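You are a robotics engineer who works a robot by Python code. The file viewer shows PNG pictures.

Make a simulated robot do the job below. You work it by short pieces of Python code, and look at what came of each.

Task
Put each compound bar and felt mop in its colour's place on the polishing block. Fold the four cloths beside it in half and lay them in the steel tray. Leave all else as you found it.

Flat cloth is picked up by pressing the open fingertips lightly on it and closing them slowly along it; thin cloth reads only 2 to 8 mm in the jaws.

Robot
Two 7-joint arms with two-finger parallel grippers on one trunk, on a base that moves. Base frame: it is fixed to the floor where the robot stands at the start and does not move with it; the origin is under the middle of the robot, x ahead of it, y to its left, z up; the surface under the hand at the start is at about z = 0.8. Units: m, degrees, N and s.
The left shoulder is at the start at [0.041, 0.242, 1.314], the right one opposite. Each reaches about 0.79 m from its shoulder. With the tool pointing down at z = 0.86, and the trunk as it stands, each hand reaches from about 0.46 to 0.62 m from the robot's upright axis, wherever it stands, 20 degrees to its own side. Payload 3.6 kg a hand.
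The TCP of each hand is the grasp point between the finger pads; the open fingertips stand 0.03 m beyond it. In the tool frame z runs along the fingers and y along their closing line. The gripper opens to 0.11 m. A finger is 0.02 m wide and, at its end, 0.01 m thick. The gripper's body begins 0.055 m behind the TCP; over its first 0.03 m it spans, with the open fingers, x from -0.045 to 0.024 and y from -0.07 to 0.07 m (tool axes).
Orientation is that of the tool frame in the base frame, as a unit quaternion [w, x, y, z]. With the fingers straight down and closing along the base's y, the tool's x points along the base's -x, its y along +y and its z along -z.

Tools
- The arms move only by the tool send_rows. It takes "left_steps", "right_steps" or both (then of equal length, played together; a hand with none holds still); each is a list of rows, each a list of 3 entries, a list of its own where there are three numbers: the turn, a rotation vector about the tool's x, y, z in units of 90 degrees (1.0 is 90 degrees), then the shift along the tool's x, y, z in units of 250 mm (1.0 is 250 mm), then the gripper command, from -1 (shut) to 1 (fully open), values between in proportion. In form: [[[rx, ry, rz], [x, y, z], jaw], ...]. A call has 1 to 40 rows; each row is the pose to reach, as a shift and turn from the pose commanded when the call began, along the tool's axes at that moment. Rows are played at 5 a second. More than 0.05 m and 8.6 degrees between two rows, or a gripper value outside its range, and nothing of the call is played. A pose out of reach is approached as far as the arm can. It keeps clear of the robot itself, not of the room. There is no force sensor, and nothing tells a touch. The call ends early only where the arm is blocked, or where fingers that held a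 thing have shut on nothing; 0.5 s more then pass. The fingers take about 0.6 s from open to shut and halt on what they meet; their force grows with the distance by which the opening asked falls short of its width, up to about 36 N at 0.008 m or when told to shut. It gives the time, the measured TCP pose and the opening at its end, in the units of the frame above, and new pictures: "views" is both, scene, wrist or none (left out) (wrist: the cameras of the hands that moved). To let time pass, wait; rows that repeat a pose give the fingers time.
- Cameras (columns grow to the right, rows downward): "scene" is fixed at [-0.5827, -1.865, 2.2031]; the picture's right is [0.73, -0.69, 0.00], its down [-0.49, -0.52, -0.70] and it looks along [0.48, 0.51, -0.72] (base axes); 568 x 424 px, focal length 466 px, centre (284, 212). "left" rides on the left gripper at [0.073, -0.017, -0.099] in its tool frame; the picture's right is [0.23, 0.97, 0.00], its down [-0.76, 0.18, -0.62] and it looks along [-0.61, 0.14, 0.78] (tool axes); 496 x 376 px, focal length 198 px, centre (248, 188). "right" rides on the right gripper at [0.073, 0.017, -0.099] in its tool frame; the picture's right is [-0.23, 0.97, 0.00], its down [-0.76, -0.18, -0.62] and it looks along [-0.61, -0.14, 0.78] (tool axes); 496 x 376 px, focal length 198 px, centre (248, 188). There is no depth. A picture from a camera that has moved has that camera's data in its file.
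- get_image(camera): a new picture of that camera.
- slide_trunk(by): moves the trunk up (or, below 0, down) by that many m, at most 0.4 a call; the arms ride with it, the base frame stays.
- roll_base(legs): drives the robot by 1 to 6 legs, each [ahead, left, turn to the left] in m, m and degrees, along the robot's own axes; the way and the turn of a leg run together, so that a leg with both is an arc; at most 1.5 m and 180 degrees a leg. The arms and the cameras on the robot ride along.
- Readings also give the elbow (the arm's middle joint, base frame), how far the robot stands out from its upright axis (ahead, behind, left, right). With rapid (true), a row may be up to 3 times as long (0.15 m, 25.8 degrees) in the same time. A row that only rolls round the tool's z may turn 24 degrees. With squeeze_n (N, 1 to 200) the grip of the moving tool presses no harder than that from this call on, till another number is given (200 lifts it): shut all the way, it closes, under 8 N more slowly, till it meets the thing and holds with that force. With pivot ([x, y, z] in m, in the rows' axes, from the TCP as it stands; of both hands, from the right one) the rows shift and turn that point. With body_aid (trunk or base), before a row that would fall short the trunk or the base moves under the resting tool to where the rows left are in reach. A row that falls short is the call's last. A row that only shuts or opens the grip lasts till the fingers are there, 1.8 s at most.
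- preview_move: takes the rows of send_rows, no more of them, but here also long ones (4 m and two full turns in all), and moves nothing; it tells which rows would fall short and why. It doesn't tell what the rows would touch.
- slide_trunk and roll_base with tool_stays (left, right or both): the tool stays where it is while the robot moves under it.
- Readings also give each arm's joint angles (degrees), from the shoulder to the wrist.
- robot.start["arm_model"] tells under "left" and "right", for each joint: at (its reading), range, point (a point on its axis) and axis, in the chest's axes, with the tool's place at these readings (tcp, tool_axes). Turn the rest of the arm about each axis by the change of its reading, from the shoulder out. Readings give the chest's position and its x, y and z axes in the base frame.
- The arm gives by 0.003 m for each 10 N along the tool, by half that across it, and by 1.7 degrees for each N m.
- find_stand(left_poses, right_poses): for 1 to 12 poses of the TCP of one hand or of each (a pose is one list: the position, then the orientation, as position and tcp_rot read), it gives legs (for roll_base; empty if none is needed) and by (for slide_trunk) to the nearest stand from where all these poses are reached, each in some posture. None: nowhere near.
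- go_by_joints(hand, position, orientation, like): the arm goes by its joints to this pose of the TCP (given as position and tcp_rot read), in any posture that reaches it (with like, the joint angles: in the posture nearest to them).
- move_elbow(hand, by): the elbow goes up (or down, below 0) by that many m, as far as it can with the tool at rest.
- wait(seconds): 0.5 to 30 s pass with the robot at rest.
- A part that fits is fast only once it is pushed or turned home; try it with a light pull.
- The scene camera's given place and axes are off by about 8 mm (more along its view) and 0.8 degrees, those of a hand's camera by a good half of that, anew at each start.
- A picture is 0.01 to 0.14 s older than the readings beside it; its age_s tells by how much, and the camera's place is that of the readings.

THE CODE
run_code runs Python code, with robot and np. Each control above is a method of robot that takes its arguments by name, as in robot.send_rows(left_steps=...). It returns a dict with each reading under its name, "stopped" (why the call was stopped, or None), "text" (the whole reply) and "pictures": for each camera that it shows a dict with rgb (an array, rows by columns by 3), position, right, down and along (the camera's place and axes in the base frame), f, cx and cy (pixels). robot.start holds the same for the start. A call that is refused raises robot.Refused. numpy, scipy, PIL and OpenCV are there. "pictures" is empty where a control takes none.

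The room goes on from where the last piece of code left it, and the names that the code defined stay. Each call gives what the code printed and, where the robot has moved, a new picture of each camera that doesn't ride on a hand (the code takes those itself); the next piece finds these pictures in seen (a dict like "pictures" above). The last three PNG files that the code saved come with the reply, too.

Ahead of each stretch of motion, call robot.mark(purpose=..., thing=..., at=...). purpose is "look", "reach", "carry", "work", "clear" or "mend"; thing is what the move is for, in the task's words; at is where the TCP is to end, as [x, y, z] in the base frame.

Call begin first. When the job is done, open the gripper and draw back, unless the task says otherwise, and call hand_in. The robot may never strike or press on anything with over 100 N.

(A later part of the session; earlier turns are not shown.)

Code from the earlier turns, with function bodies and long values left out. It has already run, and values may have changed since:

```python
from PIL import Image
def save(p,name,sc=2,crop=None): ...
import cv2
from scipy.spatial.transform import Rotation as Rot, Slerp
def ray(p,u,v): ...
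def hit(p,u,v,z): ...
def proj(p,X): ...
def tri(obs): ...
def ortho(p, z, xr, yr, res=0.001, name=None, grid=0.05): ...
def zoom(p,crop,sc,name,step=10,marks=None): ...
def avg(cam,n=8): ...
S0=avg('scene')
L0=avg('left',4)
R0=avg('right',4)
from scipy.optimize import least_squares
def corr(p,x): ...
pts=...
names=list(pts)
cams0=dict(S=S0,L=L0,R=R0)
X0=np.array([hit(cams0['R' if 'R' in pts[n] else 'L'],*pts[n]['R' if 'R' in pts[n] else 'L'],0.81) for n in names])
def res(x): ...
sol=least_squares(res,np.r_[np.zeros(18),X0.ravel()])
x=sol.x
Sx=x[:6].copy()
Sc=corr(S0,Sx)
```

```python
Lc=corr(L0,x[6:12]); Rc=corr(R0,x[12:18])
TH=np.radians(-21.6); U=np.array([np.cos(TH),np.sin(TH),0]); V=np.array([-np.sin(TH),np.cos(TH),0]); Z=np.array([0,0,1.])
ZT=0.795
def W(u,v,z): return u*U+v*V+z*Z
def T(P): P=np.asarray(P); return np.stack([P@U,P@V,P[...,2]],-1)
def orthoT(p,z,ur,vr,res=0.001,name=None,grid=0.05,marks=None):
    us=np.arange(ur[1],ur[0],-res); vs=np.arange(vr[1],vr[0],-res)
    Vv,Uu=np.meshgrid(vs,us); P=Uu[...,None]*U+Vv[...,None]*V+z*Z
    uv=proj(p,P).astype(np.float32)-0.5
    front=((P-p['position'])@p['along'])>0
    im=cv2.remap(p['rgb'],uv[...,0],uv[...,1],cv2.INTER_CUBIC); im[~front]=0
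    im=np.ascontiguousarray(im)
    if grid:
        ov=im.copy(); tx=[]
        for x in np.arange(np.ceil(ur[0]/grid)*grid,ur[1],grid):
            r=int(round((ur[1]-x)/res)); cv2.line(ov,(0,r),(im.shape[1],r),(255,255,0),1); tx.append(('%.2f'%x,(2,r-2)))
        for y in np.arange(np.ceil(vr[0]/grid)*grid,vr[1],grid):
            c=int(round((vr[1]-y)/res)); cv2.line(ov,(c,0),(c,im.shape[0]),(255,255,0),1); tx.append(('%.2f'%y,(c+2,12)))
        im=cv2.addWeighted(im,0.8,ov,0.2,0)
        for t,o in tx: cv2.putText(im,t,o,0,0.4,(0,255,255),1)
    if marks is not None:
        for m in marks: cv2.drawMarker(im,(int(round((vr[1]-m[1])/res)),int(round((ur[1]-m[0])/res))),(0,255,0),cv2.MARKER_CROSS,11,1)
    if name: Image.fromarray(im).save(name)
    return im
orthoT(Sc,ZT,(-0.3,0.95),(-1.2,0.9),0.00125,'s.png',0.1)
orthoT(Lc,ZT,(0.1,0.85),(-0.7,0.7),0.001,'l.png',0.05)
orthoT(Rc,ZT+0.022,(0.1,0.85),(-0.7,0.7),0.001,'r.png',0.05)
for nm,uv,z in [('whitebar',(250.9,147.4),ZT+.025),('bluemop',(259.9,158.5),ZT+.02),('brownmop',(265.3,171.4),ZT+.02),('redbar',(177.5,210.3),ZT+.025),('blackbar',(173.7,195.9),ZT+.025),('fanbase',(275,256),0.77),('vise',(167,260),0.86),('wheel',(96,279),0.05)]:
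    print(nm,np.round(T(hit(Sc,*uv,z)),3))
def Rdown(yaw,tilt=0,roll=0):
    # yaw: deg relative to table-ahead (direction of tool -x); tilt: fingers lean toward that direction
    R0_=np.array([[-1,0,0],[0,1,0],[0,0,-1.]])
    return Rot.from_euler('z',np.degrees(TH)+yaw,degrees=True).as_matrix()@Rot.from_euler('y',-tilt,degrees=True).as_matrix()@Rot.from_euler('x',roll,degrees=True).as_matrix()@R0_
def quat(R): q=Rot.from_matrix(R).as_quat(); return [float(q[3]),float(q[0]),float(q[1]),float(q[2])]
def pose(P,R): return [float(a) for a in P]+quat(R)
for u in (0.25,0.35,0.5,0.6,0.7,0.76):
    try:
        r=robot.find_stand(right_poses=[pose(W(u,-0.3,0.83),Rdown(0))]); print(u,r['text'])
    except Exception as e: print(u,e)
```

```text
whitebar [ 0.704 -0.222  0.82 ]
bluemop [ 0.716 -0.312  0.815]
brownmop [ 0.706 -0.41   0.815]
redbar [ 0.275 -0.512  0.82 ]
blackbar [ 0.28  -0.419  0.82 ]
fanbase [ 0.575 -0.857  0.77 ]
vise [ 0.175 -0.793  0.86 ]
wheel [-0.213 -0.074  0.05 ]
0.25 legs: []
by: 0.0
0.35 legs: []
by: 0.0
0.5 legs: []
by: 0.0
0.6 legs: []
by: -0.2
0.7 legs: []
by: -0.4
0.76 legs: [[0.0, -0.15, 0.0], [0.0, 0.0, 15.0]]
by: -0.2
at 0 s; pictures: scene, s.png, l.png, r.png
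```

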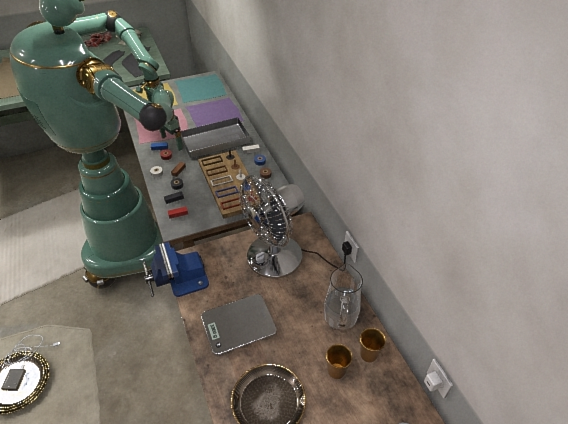

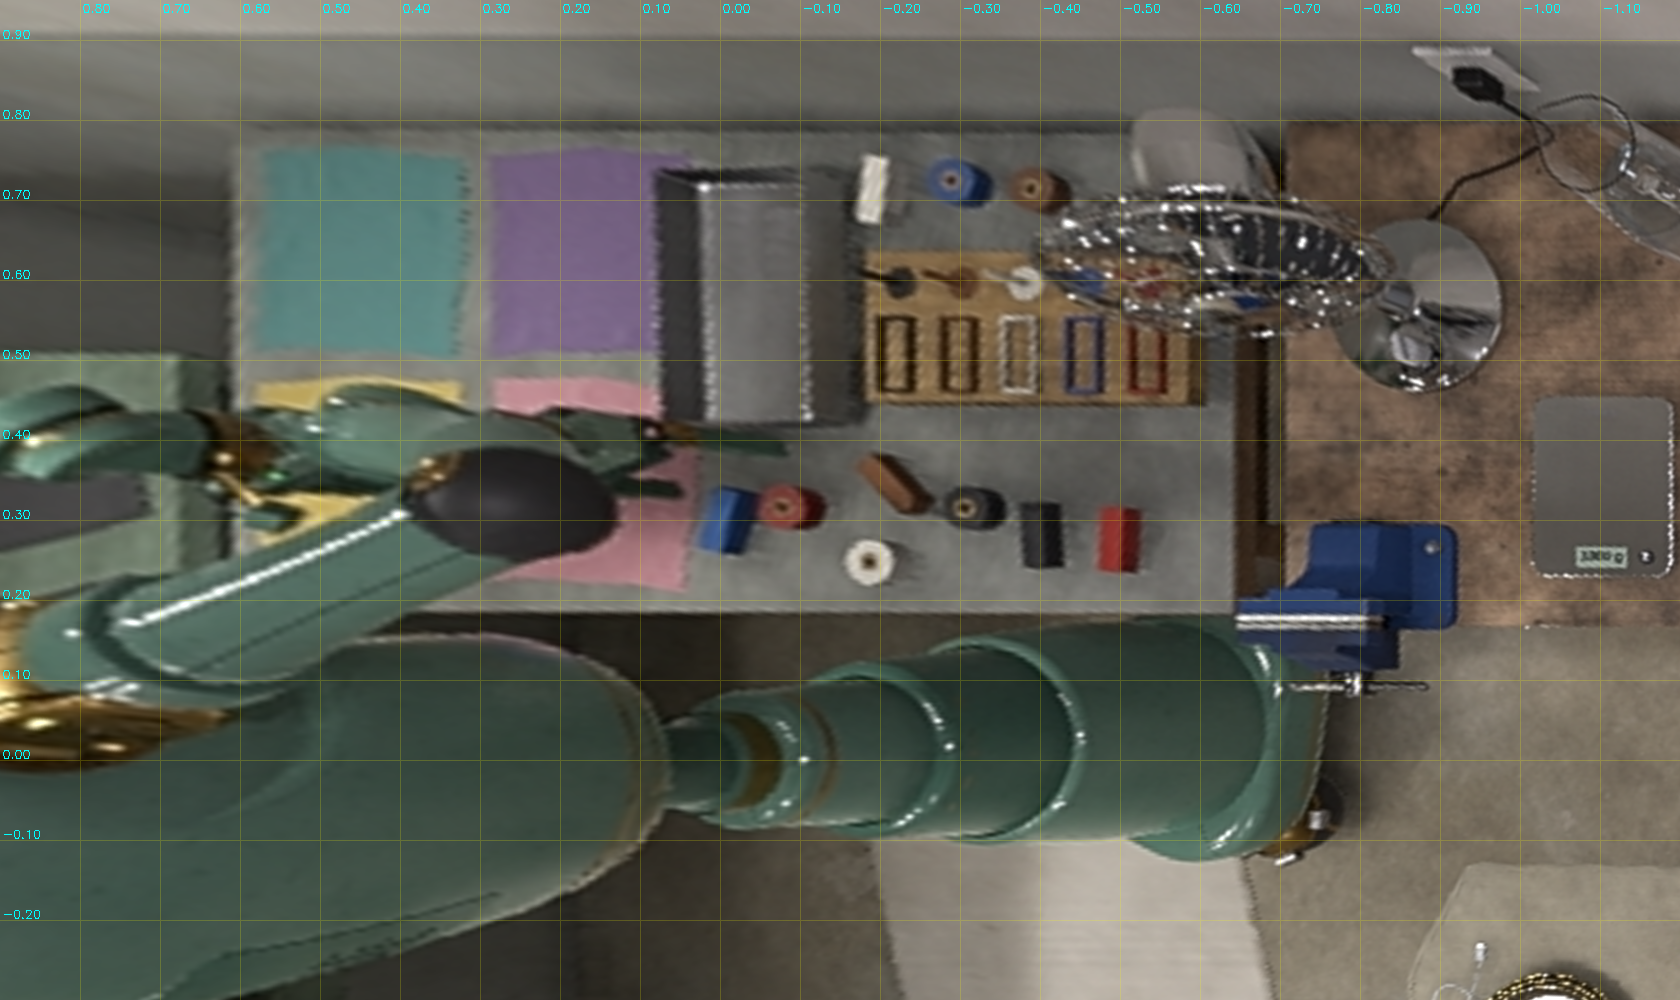

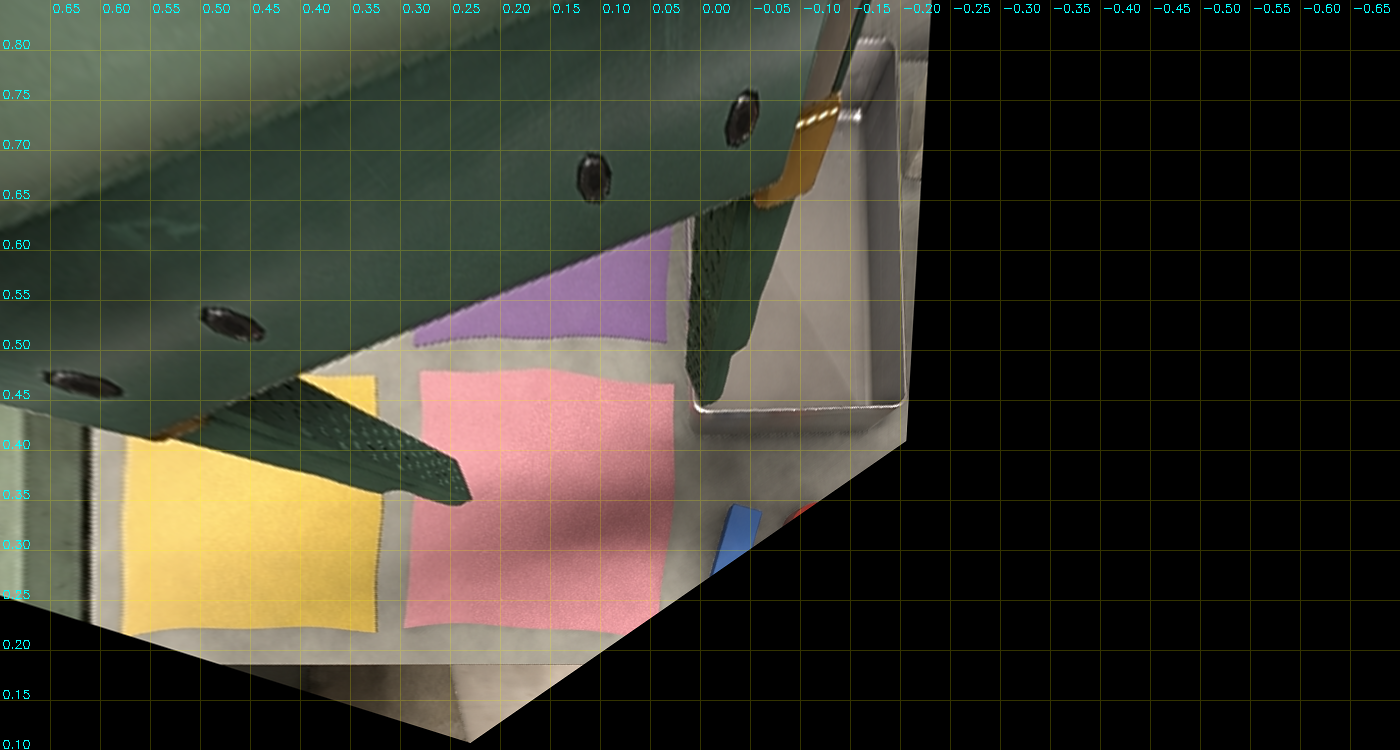

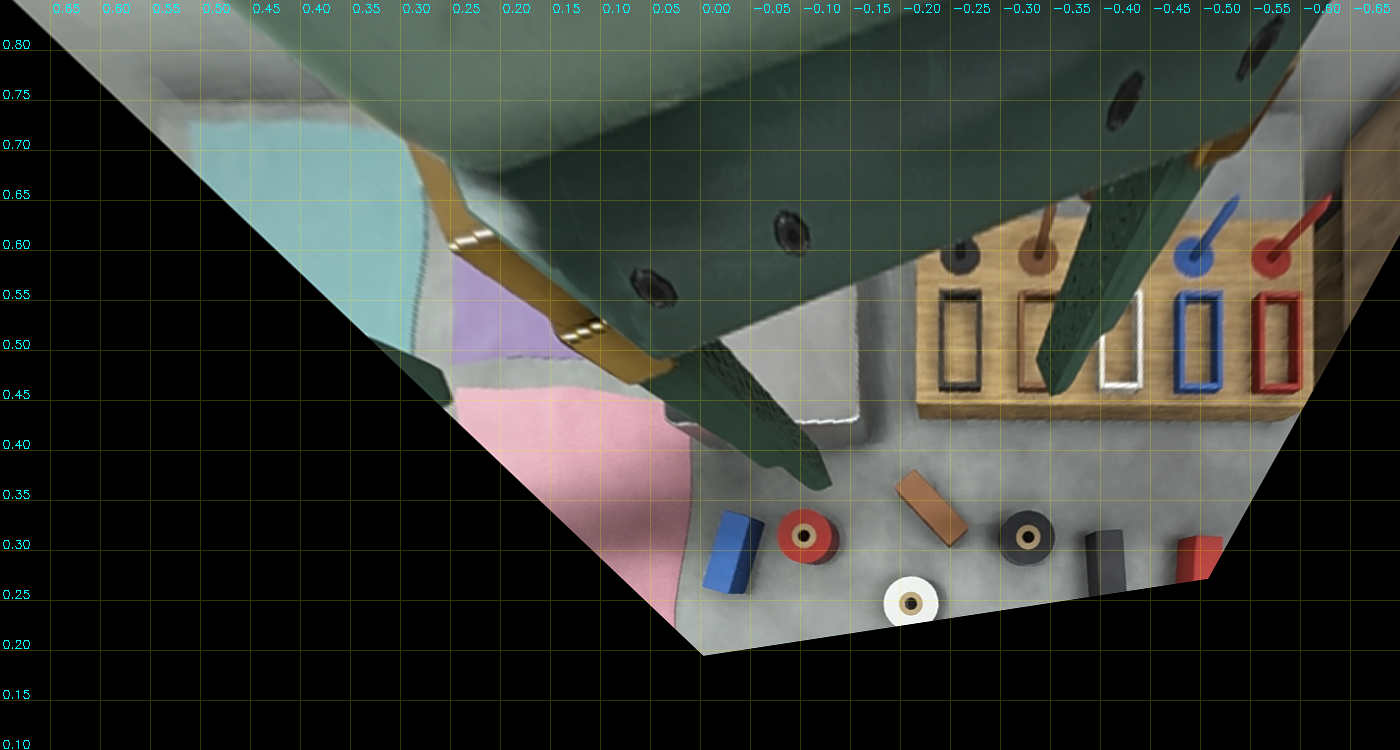

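```python
AM=robot.start['arm_model']
state={k:v for k,v in robot.start.items()}
def upd(r):
    for k,v in r.items():
        if k not in('pictures','text'): state[k]=v
    return r
def Rq(q): return Rot.from_quat([q[1],q[2],q[3],q[0]]).as_matrix()
def cur(h): return np.array(state[h+'_position'],float),Rq(state[h+'_tcp_rot'])
def row(P0,R0,P,R,j):
    rv=Rot.from_matrix(R0.T@R).as_rotvec()/(np.pi/2); sh=R0.T@(P-P0)/0.25
    return [[float(a) for a in rv],[float(a) for a in sh],float(j)]
def rodr(a,t):
    K=np.array([[0,-a[2],a[1]],[a[2],0,-a[0]],[-a[1],a[0],0]]); return np.eye(3)+np.sin(t)*K+(1-np.cos(t))*K@K
AMn={h:dict(at=np.array(AM[h]['at']),pt=np.array(AM[h]['point']),ax=np.array(AM[h]['axis'])/np.linalg.norm(AM[h]['axis'],axis=1)[:,None],tcp=np.array(AM[h]['tcp']),R=Rot.from_matrix(np.array(AM[h]['tool_axes']).T).as_matrix(),rng=np.array(AM[h]['range'])) for h in AM}
def fk(h,q,ch):
    m=AMn[h]; R=ch[1].copy(); t=ch[0].copy(); P=[];A=[]
    for i in range(7):
        P.append(R@m['pt'][i]+t); A.append(R@m['ax'][i])
        Ri=rodr(m['ax'][i],np.radians(q[i]-m['at'][i])); t=t+R@(m['pt'][i]-Ri@m['pt'][i]); R=R@Ri
    return R@m['tcp']+t,R@m['R'],np.array(P),np.array(A)
def chest(): return np.array(state['chest position']),Rot.from_matrix(np.array(state['chest axes']).T).as_matrix()
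for h in('left','right'):
    p,R,P,A=fk(h,state[h+'_joint angles'],chest()); print(np.round(p,4),cur(h)[0],np.round(Rot.from_matrix(R.T@cur(h)[1]).as_rotvec(),4)); print(np.round(P,3))
    print(np.round(fk(h,np.zeros(7),(np.zeros(3),np.eye(3)))[2],4))
P0,R0_=cur('right')
for u,v in [(0.55,-0.3),(0.6,-0.3),(0.65,-0.3),(0.7,-0.3),(0.75,-0.3),(0.8,-0.3),(0.85,-0.3),(0.25,-0.21),(0.275,-0.51),(0.6,-0.57)]:
    r=robot.preview_move(right_steps=[row(P0,R0_,W(u,v,0.83),Rdown(0),1)]); print(u,v,r['text'])
print(r.keys())
```

```text
[ 0.3459 -0.0508  0.984 ] [ 0.3419 -0.0602  0.9861] [-0.0095 -0.0064 -0.0017]
[[ 0.04   0.174  1.314]
 [ 0.041  0.242  1.314]
 [ 0.134  0.242  1.311]
 [ 0.352  0.216  1.292]
 [ 0.37   0.129  1.253]
 [ 0.347 -0.049  1.174]
 [ 0.347 -0.049  1.119]]
[[ 0.0266  0.186  -0.0023]
 [ 0.0267  0.254  -0.003 ]
 [ 0.0262  0.2531 -0.0965]
 [ 0.0542  0.2511 -0.3151]
 [ 0.0247  0.2502 -0.4071]
 [ 0.0237  0.2483 -0.6029]
 [ 0.0234  0.2478 -0.6579]]
[ 0.2257 -0.3382  0.9988] [ 0.2209 -0.3473  0.9975] [-0.0108 -0.0042  0.    ]
[[ 0.041 -0.174  1.314]
 [ 0.04  -0.242  1.314]
 [ 0.04  -0.335  1.311]
 [ 0.063 -0.553  1.29 ]
 [ 0.129 -0.496  1.249]
 [ 0.227 -0.338  1.189]
 [ 0.227 -0.338  1.134]]
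[[ 0.0265 -0.1614  0.001 ]
 [ 0.0264 -0.2294  0.0016]
 [ 0.0259 -0.2303 -0.092 ]
 [ 0.054  -0.2324 -0.3105]
 [ 0.0244 -0.2332 -0.4024]
 [ 0.0235 -0.2351 -0.5983]
 [ 0.0232 -0.2357 -0.6533]]
0.55 -0.3 every row is in reach
0.6 -0.3 every row is in reach
0.65 -0.3 right hand would fall short: row 1 (row 1: the arm is stretched; short by 0.005 m and 0.0 degrees; the last pose is in reach with the trunk moved by -0.1 m; with body_aid the robot looks for a place from which the rows are in reach)
0.7 -0.3 right hand would fall short: row 1 (row 1: the arm is stretched; short by 0.05 m and 2.0 degrees; the last pose is in reach with the trunk moved by -0.2 m; with body_aid the robot looks for a place from which the rows are in reach)
0.75 -0.3 right hand would fall short: row 1 (row 1: the arm is stretched; short by 0.094 m and 4.0 degrees; the last pose is in reach with the trunk moved by -0.3 m; with body_aid the robot looks for a place from which the rows are in reach)
0.8 -0.3 right hand would fall short: row 1 (row 1: the arm is stretched; short by 0.139 m and 6.0 degrees; the last pose is in reach with the trunk moved by -0.3 m; with body_aid the robot looks for a place from which the rows are in reach)
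0.85 -0.3 right hand would fall short: row 1 (row 1: the arm is stretched; short by 0.185 m and 7.0 degrees; no clear posture reaches the last pose from here; it does with the base 0.071 m ahead and -0.071 to the left and the trunk moved by -0.3; with body_aid the robot looks for a place from which the rows are in reach)
0.25 -0.21 every row is in reach
0.275 -0.51 every row is in reach
0.6 -0.57 right hand would fall short: row 1 (row 1: the arm is stretched; short by 0.061 m and 3.0 degrees; the last pose is in reach with the trunk moved by -0.25 m; with body_aid the robot looks for a place from which the rows are in reach)
dict_keys(['stopped', 'text', 'right hand would fall short', 'pictures'])
at 0 s; pictures: scene
```

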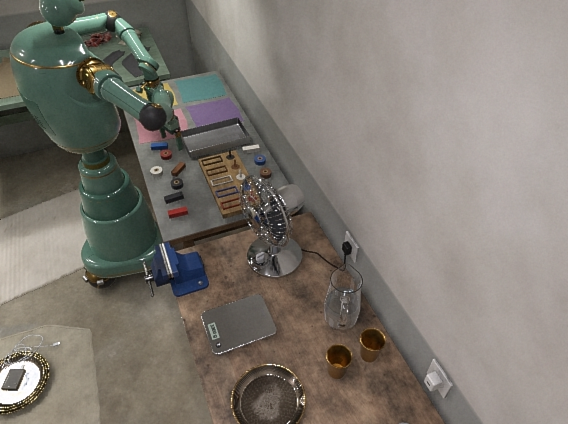

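```python
def side(p,v0,ur,zr,res=0.001,name='s.png',grid=0.1):
    us=np.arange(ur[0],ur[1],res); zs=np.arange(zr[1],zr[0],-res)
    Uu,Zz=np.meshgrid(us,zs); P=Uu[...,None]*U+v0*V+Zz[...,None]*Z
    uv=proj(p,P).astype(np.float32)-0.5
    im=np.ascontiguousarray(cv2.remap(p['rgb'],uv[...,0],uv[...,1],cv2.INTER_CUBIC))
    im=np.clip(im*1.4,0,255).astype(np.uint8); ov=im.copy()
    for z in np.arange(np.ceil(zr[0]/grid)*grid,zr[1],grid):
        r=int(round((zr[1]-z)/res)); cv2.line(ov,(0,r),(im.shape[1],r),(255,255,0),1); cv2.putText(ov,'%.2f'%z,(2,r-2),0,0.4,(0,255,255),1);cv2.putText(im,'%.2f'%z,(2,r-2),0,0.4,(0,255,255),1)
    for u in np.arange(np.ceil(ur[0]/grid)*grid,ur[1],grid):
        c=int(round((u-ur[0])/res)); cv2.line(ov,(c,0),(c,im.shape[0]),(255,255,0),1); cv2.putText(ov,'%.2f'%u,(c+2,12),0,0.4,(0,255,255),1); cv2.putText(im,'%.2f'%u,(c+2,12),0,0.4,(0,255,255),1)
    Image.fromarray(cv2.addWeighted(im,0.75,ov,0.25,0)).save(name)
side(Sc,0,(-0.4,0.9),(-0.3,1.6),0.0015)
print(T(Sc['position']))
# probe the bow: farthest reach per trunk height
for u in np.arange(0.64,0.86,0.015):
    r=robot.preview_move(right_steps=[row(P0,R0_,W(u,-0.3,0.83),Rdown(0),1)]); t=r['text']; print(round(u,3),t[t.find('degrees;'):][:90])
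```

```text
[ 0.15137877 -1.95372502  2.19686565]
0.64 h
0.655 degrees; the last pose is in reach with the trunk moved by -0.1 m; with body_aid the robot
0.67 degrees; the last pose is in reach with the trunk moved by -0.15 m; with body_aid the robo
0.685 degrees; the last pose is in reach with the trunk moved by -0.15 m; with body_aid the robo
0.7 degrees; the last pose is in reach with the trunk moved by -0.2 m; with body_aid the robot
0.715 degrees; the last pose is in reach with the trunk moved by -0.2 m; with body_aid the robot
0.73 degrees; the last pose is in reach with the trunk moved by -0.25 m; with body_aid the robo
0.745 degrees; the last pose is in reach with the trunk moved by -0.25 m; with body_aid the robo
0.76 degrees; the last pose is in reach with the trunk moved by -0.3 m; with body_aid the robot
0.775 degrees; the last pose is in reach with the trunk moved by -0.35 m; with body_aid the robo
0.79 degrees; the last pose is in reach with the trunk moved by -0.25 m; with body_aid the robo
0.805 degrees; the last pose is in reach with the trunk moved by -0.3 m; with body_aid the robot
0.82 degrees; the last pose is in reach with the trunk moved by -0.35 m; with body_aid the robo
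0.835 degrees; the last pose is in reach with the trunk moved by -0.4 m; with body_aid the robot
0.85 degrees; no clear posture reaches the last pose from here; it does with the base 0.071 m a
at 0 s; pictures: scene, s.png
```

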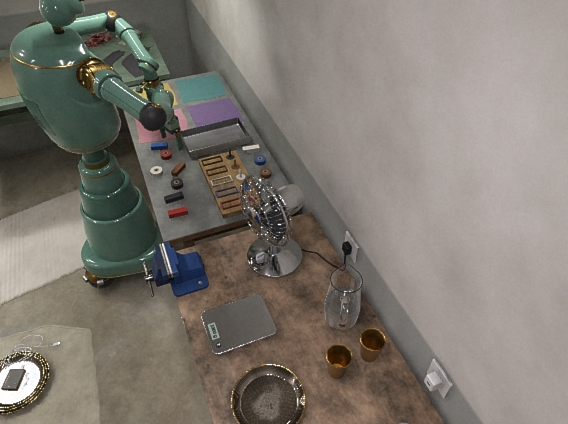

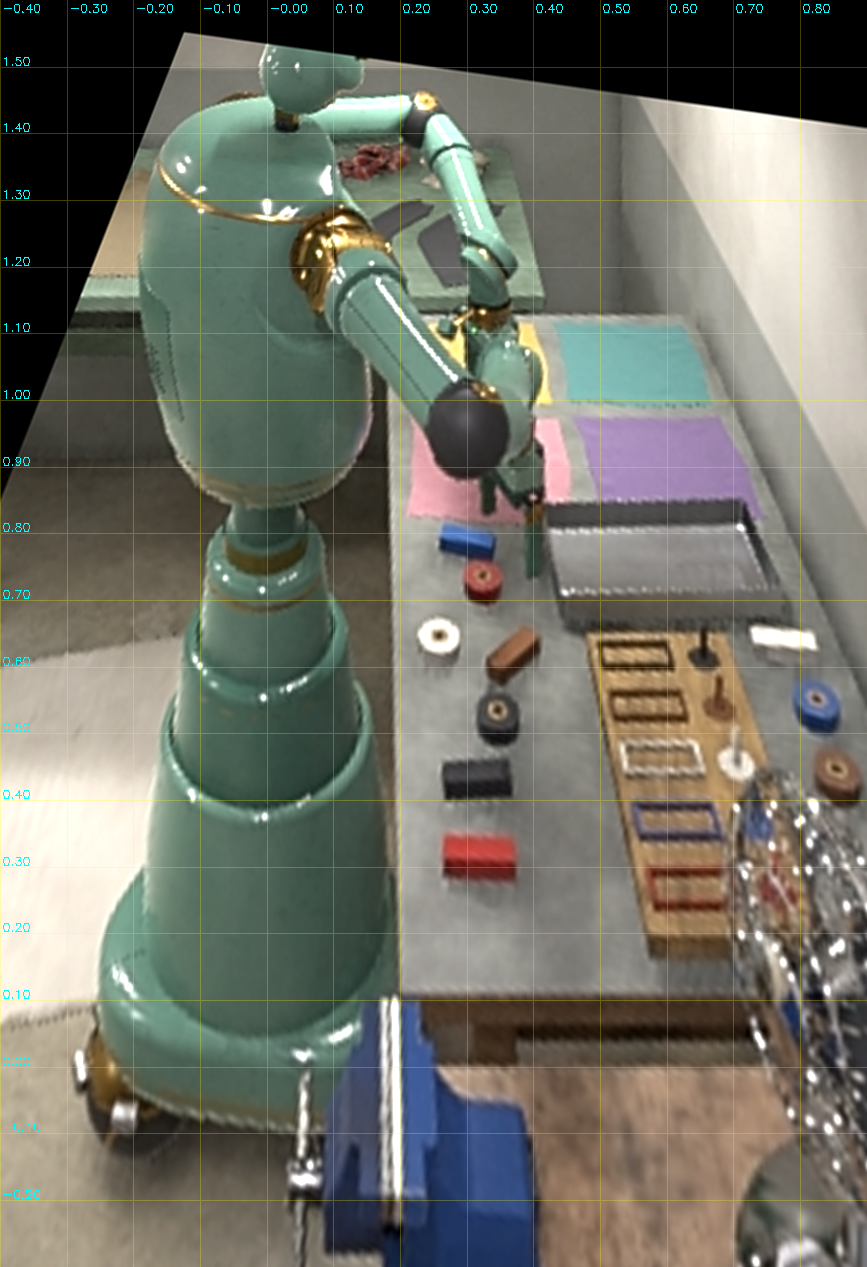

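```python
def tool2w(h,Pt,st=None):
    P,R=cur(h) if st is None else st; return P+np.asarray(Pt)@R.T
for h,p,nm in(('right',R0,'r.png'),('left',L0,'l.png')):
    P,R=cur(h)
    print(h,np.round(R.T@(p['position']-P),4),[np.round(R.T@p[k],4) for k in('right','down','along')])
    mk=[[sx*0.01,sy*yy,zz] for sx in(-1,1) for sy in(-1,1) for yy in (0.055,0.065) for zz in(0.03,)]+[[0.01,sy*0.055,zz] for sy in(-1,1) for zz in(0.02,0.01,0,-0.01,-0.02,-0.03)]
    zoom(p,(60,110,440,270),4,nm,20,marks=proj(p,tool2w(h,mk)))
orthoT(Rc,ZT+0.022,(0.2,0.68),(-0.64,0.04),0.0004,'o.png',0.02);
```

```text
right [ 0.0736  0.0183 -0.0994] [array([-2.276e-01,  9.738e-01,  5.000e-04]), array([-0.7603, -0.1774, -0.6248]), array([-0.6083, -0.1426,  0.7808])]
left [ 0.073  -0.0161 -0.0991] [array([2.264e-01, 9.741e-01, 3.000e-04]), array([-0.7615,  0.1772, -0.6234]), array([-0.6073,  0.141 ,  0.7818])]
at 0 s; pictures: r.png, l.png, o.png
```

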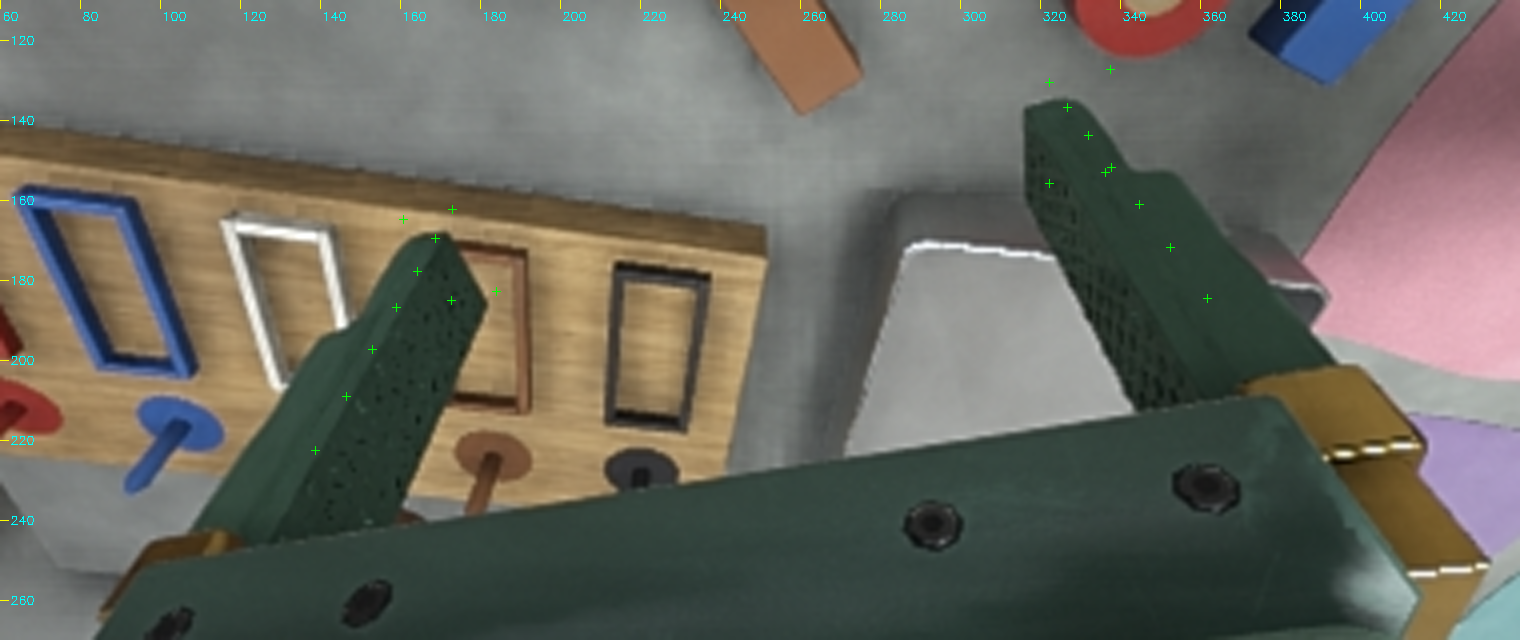

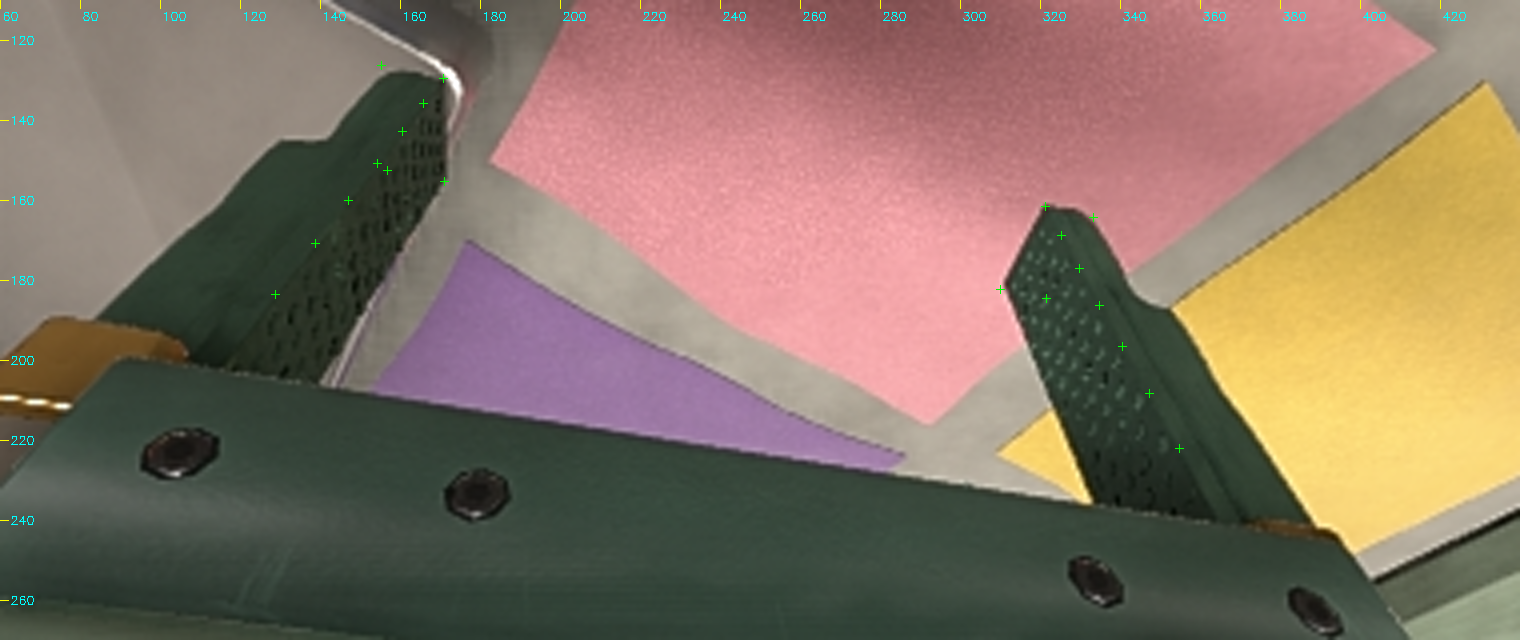

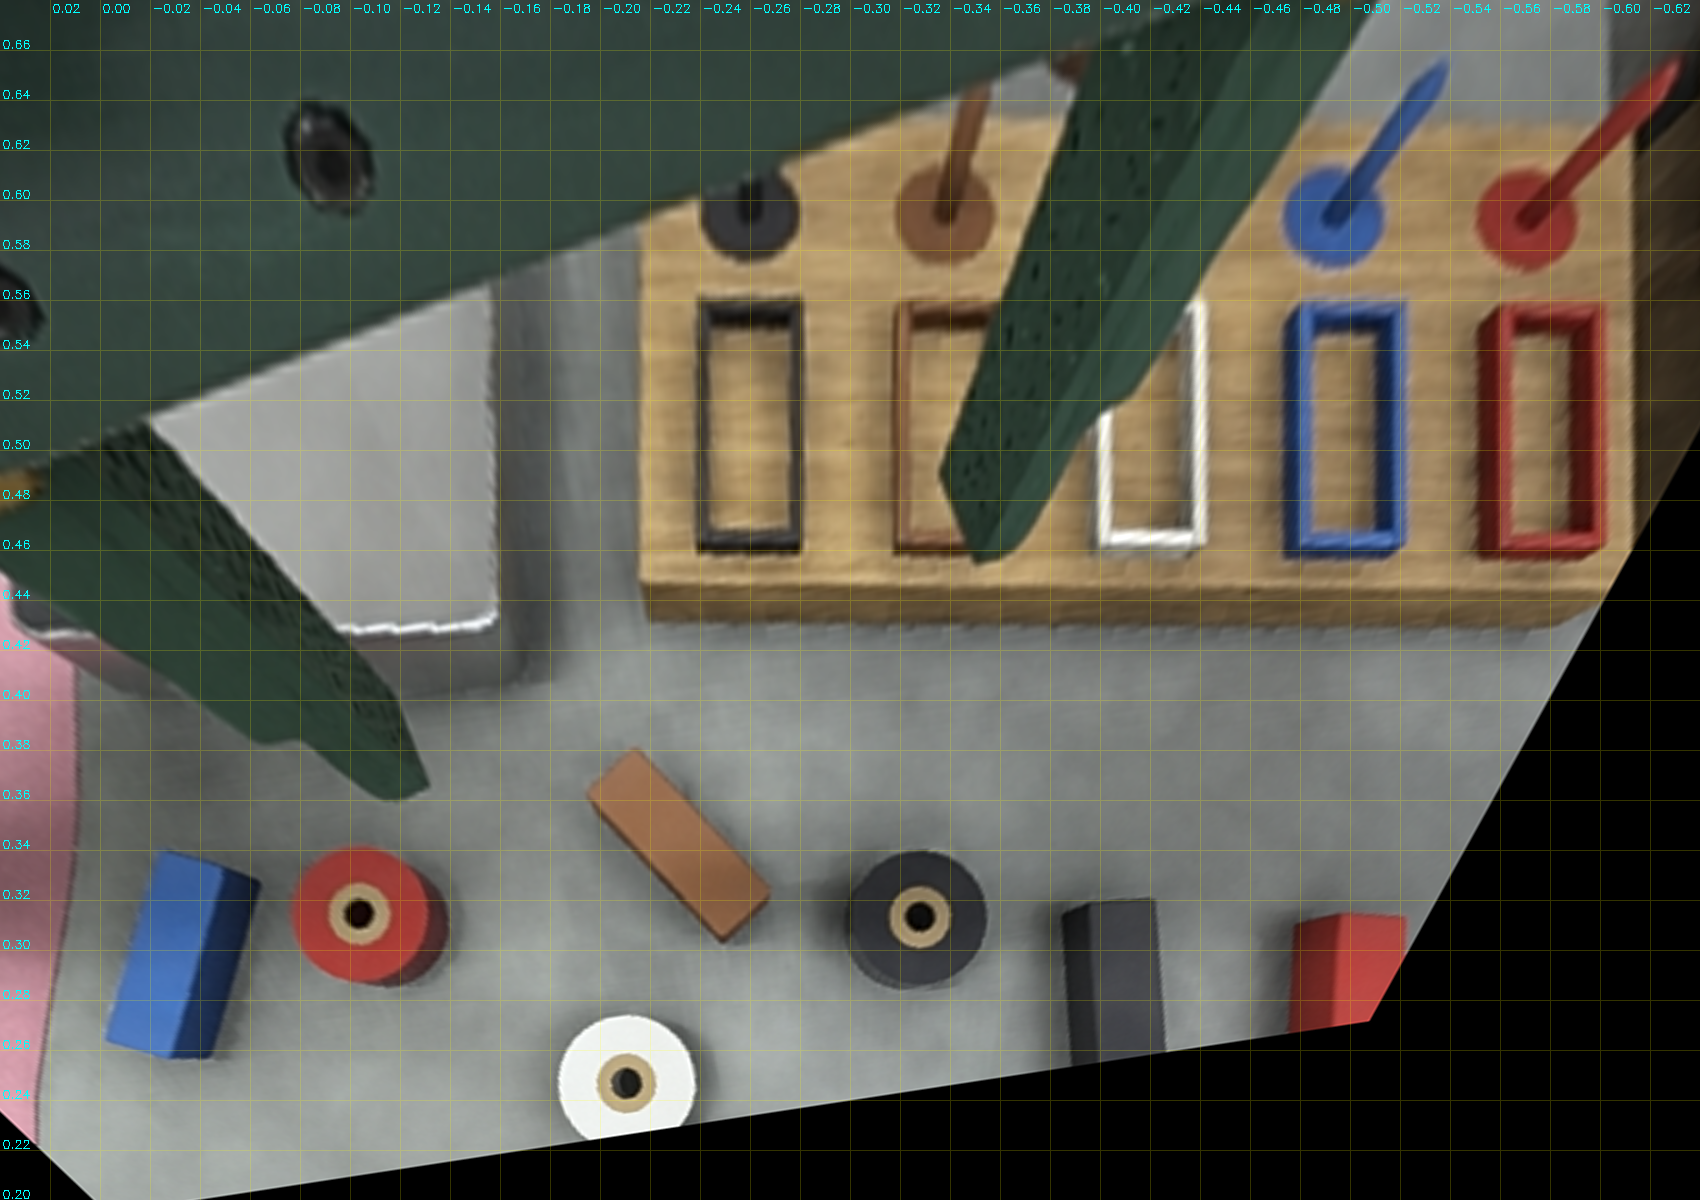

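```python
def Rz(d): return Rot.from_euler('z',d,degrees=True).as_matrix()
def basepose(): b=state['robot x, y, heading']; return np.array([b[0],b[1],0]),b[2]
def emu(stand,dz=0):
    # stand=(u,v,heading rel. table); maps a world pose to the equivalent for the present stand
    B0,h0=basepose(); B=W(stand[0],stand[1],0); hb=stand[2]+np.degrees(TH); M=Rz(h0-hb)
    return lambda P,R:(M@(P-B)+B0-dz*Z,M@R)
def prev(seqs,stand=None,dz=0):
    f=emu(stand,dz) if stand is not None else (lambda P,R:(P,R)); kw={}
    for h,seq in seqs.items():
        P0,R0=cur(h); kw[h+'_steps']=[row(P0,R0,*f(P,R),1) for P,R in seq]
    try: return robot.preview_move(**kw)['text']
    except robot.Refused as e: return 'REFUSED '+str(e)
bars=dict(black=(0.280,-0.409,3),brown=(0.342,-0.231,46),blue=(0.298,-0.022,-16),red=(0.275,-0.506,-3),white=(0.704,-0.222,-5))
mops=dict(black=(0.3135,-0.328),red=(0.3145,-0.1035),white=(0.2465,-0.2105),blue=(0.716,-0.312),brown=(0.706,-0.41))
cols=['black','brown','white','blue','red']
slotv={c:-0.260-0.0778*i for i,c in enumerate(cols)}
def seq_for(kind,c,yaw=20,yaw2=20):
    if kind=='bar':
        u,v,a=bars[c]; R1=Rdown(a); R2=Rdown(0); z=ZT+0.042; t=(0.508,slotv[c]); zc=z+0.075
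    else:
        u,v=mops[c]; R1=Rdown(yaw); R2=Rdown(yaw2); z=ZT+0.035; t=(0.594,slotv[c]); zc=z+0.095
    return [(W(u,v,z+0.06),R1),(W(u,v,z),R1),(W(u,v,z+0.06),R1),(W(*t,zc),R2),(W(*t,z+0.027),R2),(W(*t,zc),R2)]
for stand in [(0,-0.17,21.6),(-0.02,-0.2,21.6),(0,-0.22,15),(0.0,-0.15,30)]:
    print('STAND',stand)
    for kind,c in [('bar','black'),('bar','brown'),('bar','blue'),('bar','red'),('mop','black'),('mop','red'),('mop','white')]:
        s=seq_for(kind,c); 
        P0,R0_=cur('right'); f=emu(stand)
        PL,RL=cur('left')
        kw=dict(right_steps=[row(P0,R0_,P0,R0_,1)]+[row(P0,R0_,*f(P,R),1) for P,R in s],left_steps=[row(PL,RL,np.array([0.36,0.28,1.0]),RL,1)]*(len(s)+1))
        print('  ',kind,c,robot.preview_move(**kw)['text'][:230])
```

```text
STAND (0, -0.17, 21.6)
   bar black every row is in reach
   bar brown every row is in reach
   bar blue every row is in reach
   bar red every row is in reach
   mop black every row is in reach
   mop red every row is in reach
   mop white every row is in reach
STAND (-0.02, -0.2, 21.6)
   bar black every row is in reach
   bar brown every row is in reach
   bar blue every row is in reach
   bar red every row is in reach
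   mop black every row is in reach
   mop red every row is in reach
   mop white every row is in reach
STAND (0, -0.22, 15)
   bar black every row is in reach
   bar brown every row is in reach
   bar blue every row is in reach
   bar red every row is in reach
   mop black every row is in reach
   mop red every row is in reach
   mop white every row is in reach
STAND (0.0, -0.15, 30)
   bar black every row is in reach
   bar brown every row is in reach
   bar blue every row is in reach
   bar red every row is in reach
   mop black every row is in reach
   mop red every row is in reach
   mop white every row is in reach
at 0 s; pictures: scene
```

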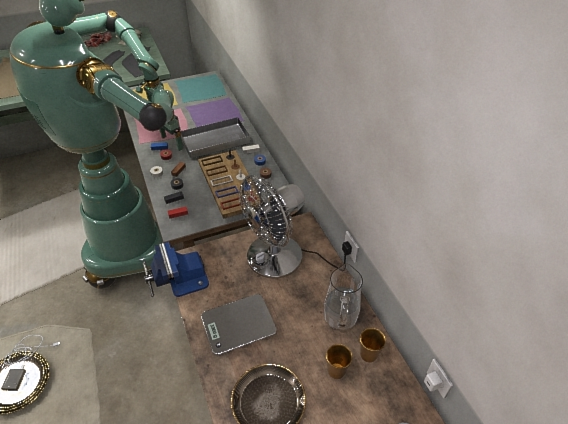

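```python
def mark(p,t,at): robot.mark(purpose=p,thing=t,at=[round(float(a),4) for a in at])
def legto(stand):
    B0,h0=basepose(); d=Rz(-h0)@(W(stand[0],stand[1],0)-B0); return [float(d[0]),float(d[1]),float(stand[2]+np.degrees(TH)-h0)]
mark('reach','black compound bar',W(0.28,-0.409,ZT+0.042))
lg=legto((0,-0.18,21.6)); lg[2]=0; print(lg)
r=upd(robot.roll_base(legs=[lg])); print(r['text'])
R1=avg('right',2); st_R1=cur('right'); st_R0=(np.array(robot.start['right_position']),Rq(robot.start['right_tcp_rot']))
L1=avg('left',2); st_L1=cur('left'); st_L0=(np.array(robot.start['left_position']),Rq(robot.start['left_tcp_rot']))
zoom(R1,(0,0,496,280),3,'r.png',20); zoom(L1,(0,0,496,280),3,'l.png',20)
print(T(cur('right')[0]),T(basepose()[0]))
```

```text
[-0.06944830324305716, -0.16373880675467248, 0]
time: 2.1
left_position: [0.2739, -0.2227, 0.9846]
left_tcp_rot: [-0.001, 0.001, 1.0, -0.001]
left_gripper_width: 0.11
left_joint angles: [91.6, -1.6, -114.0, 95.3, -116.3, 78.2, -104.0]
left_elbow: [0.2822, 0.042, 1.2932]
right_position: [0.1529, -0.51, 0.9962]
right_tcp_rot: [-0.003, -0.003, 1.0, 0.0]
right_gripper_width: 0.11
right_joint angles: [-12.1, 94.1, -21.2, 143.2, 83.7, -77.8, 80.8]
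right_elbow: [0.0, -0.7178, 1.3182]
trunk travel left (down, up): [-0.428, 0.335]
robot x, y, heading: [-0.0718, -0.164, -0.1]
stands out: [0.42, 0.32, 0.3, 0.62]
chest position: [-0.0479, -0.1637, 1.3146]
chest axes: [[0.9983, -0.0012, -0.0581], [0.0012, 1.0, -0.0002], [0.0581, 0.0002, 0.9983]]
[ 0.32990635 -0.41789976  0.9962    ] [-0.00638553 -0.17891469  0.        ]
at 2 s; pictures: scene, r.png, l.png
```

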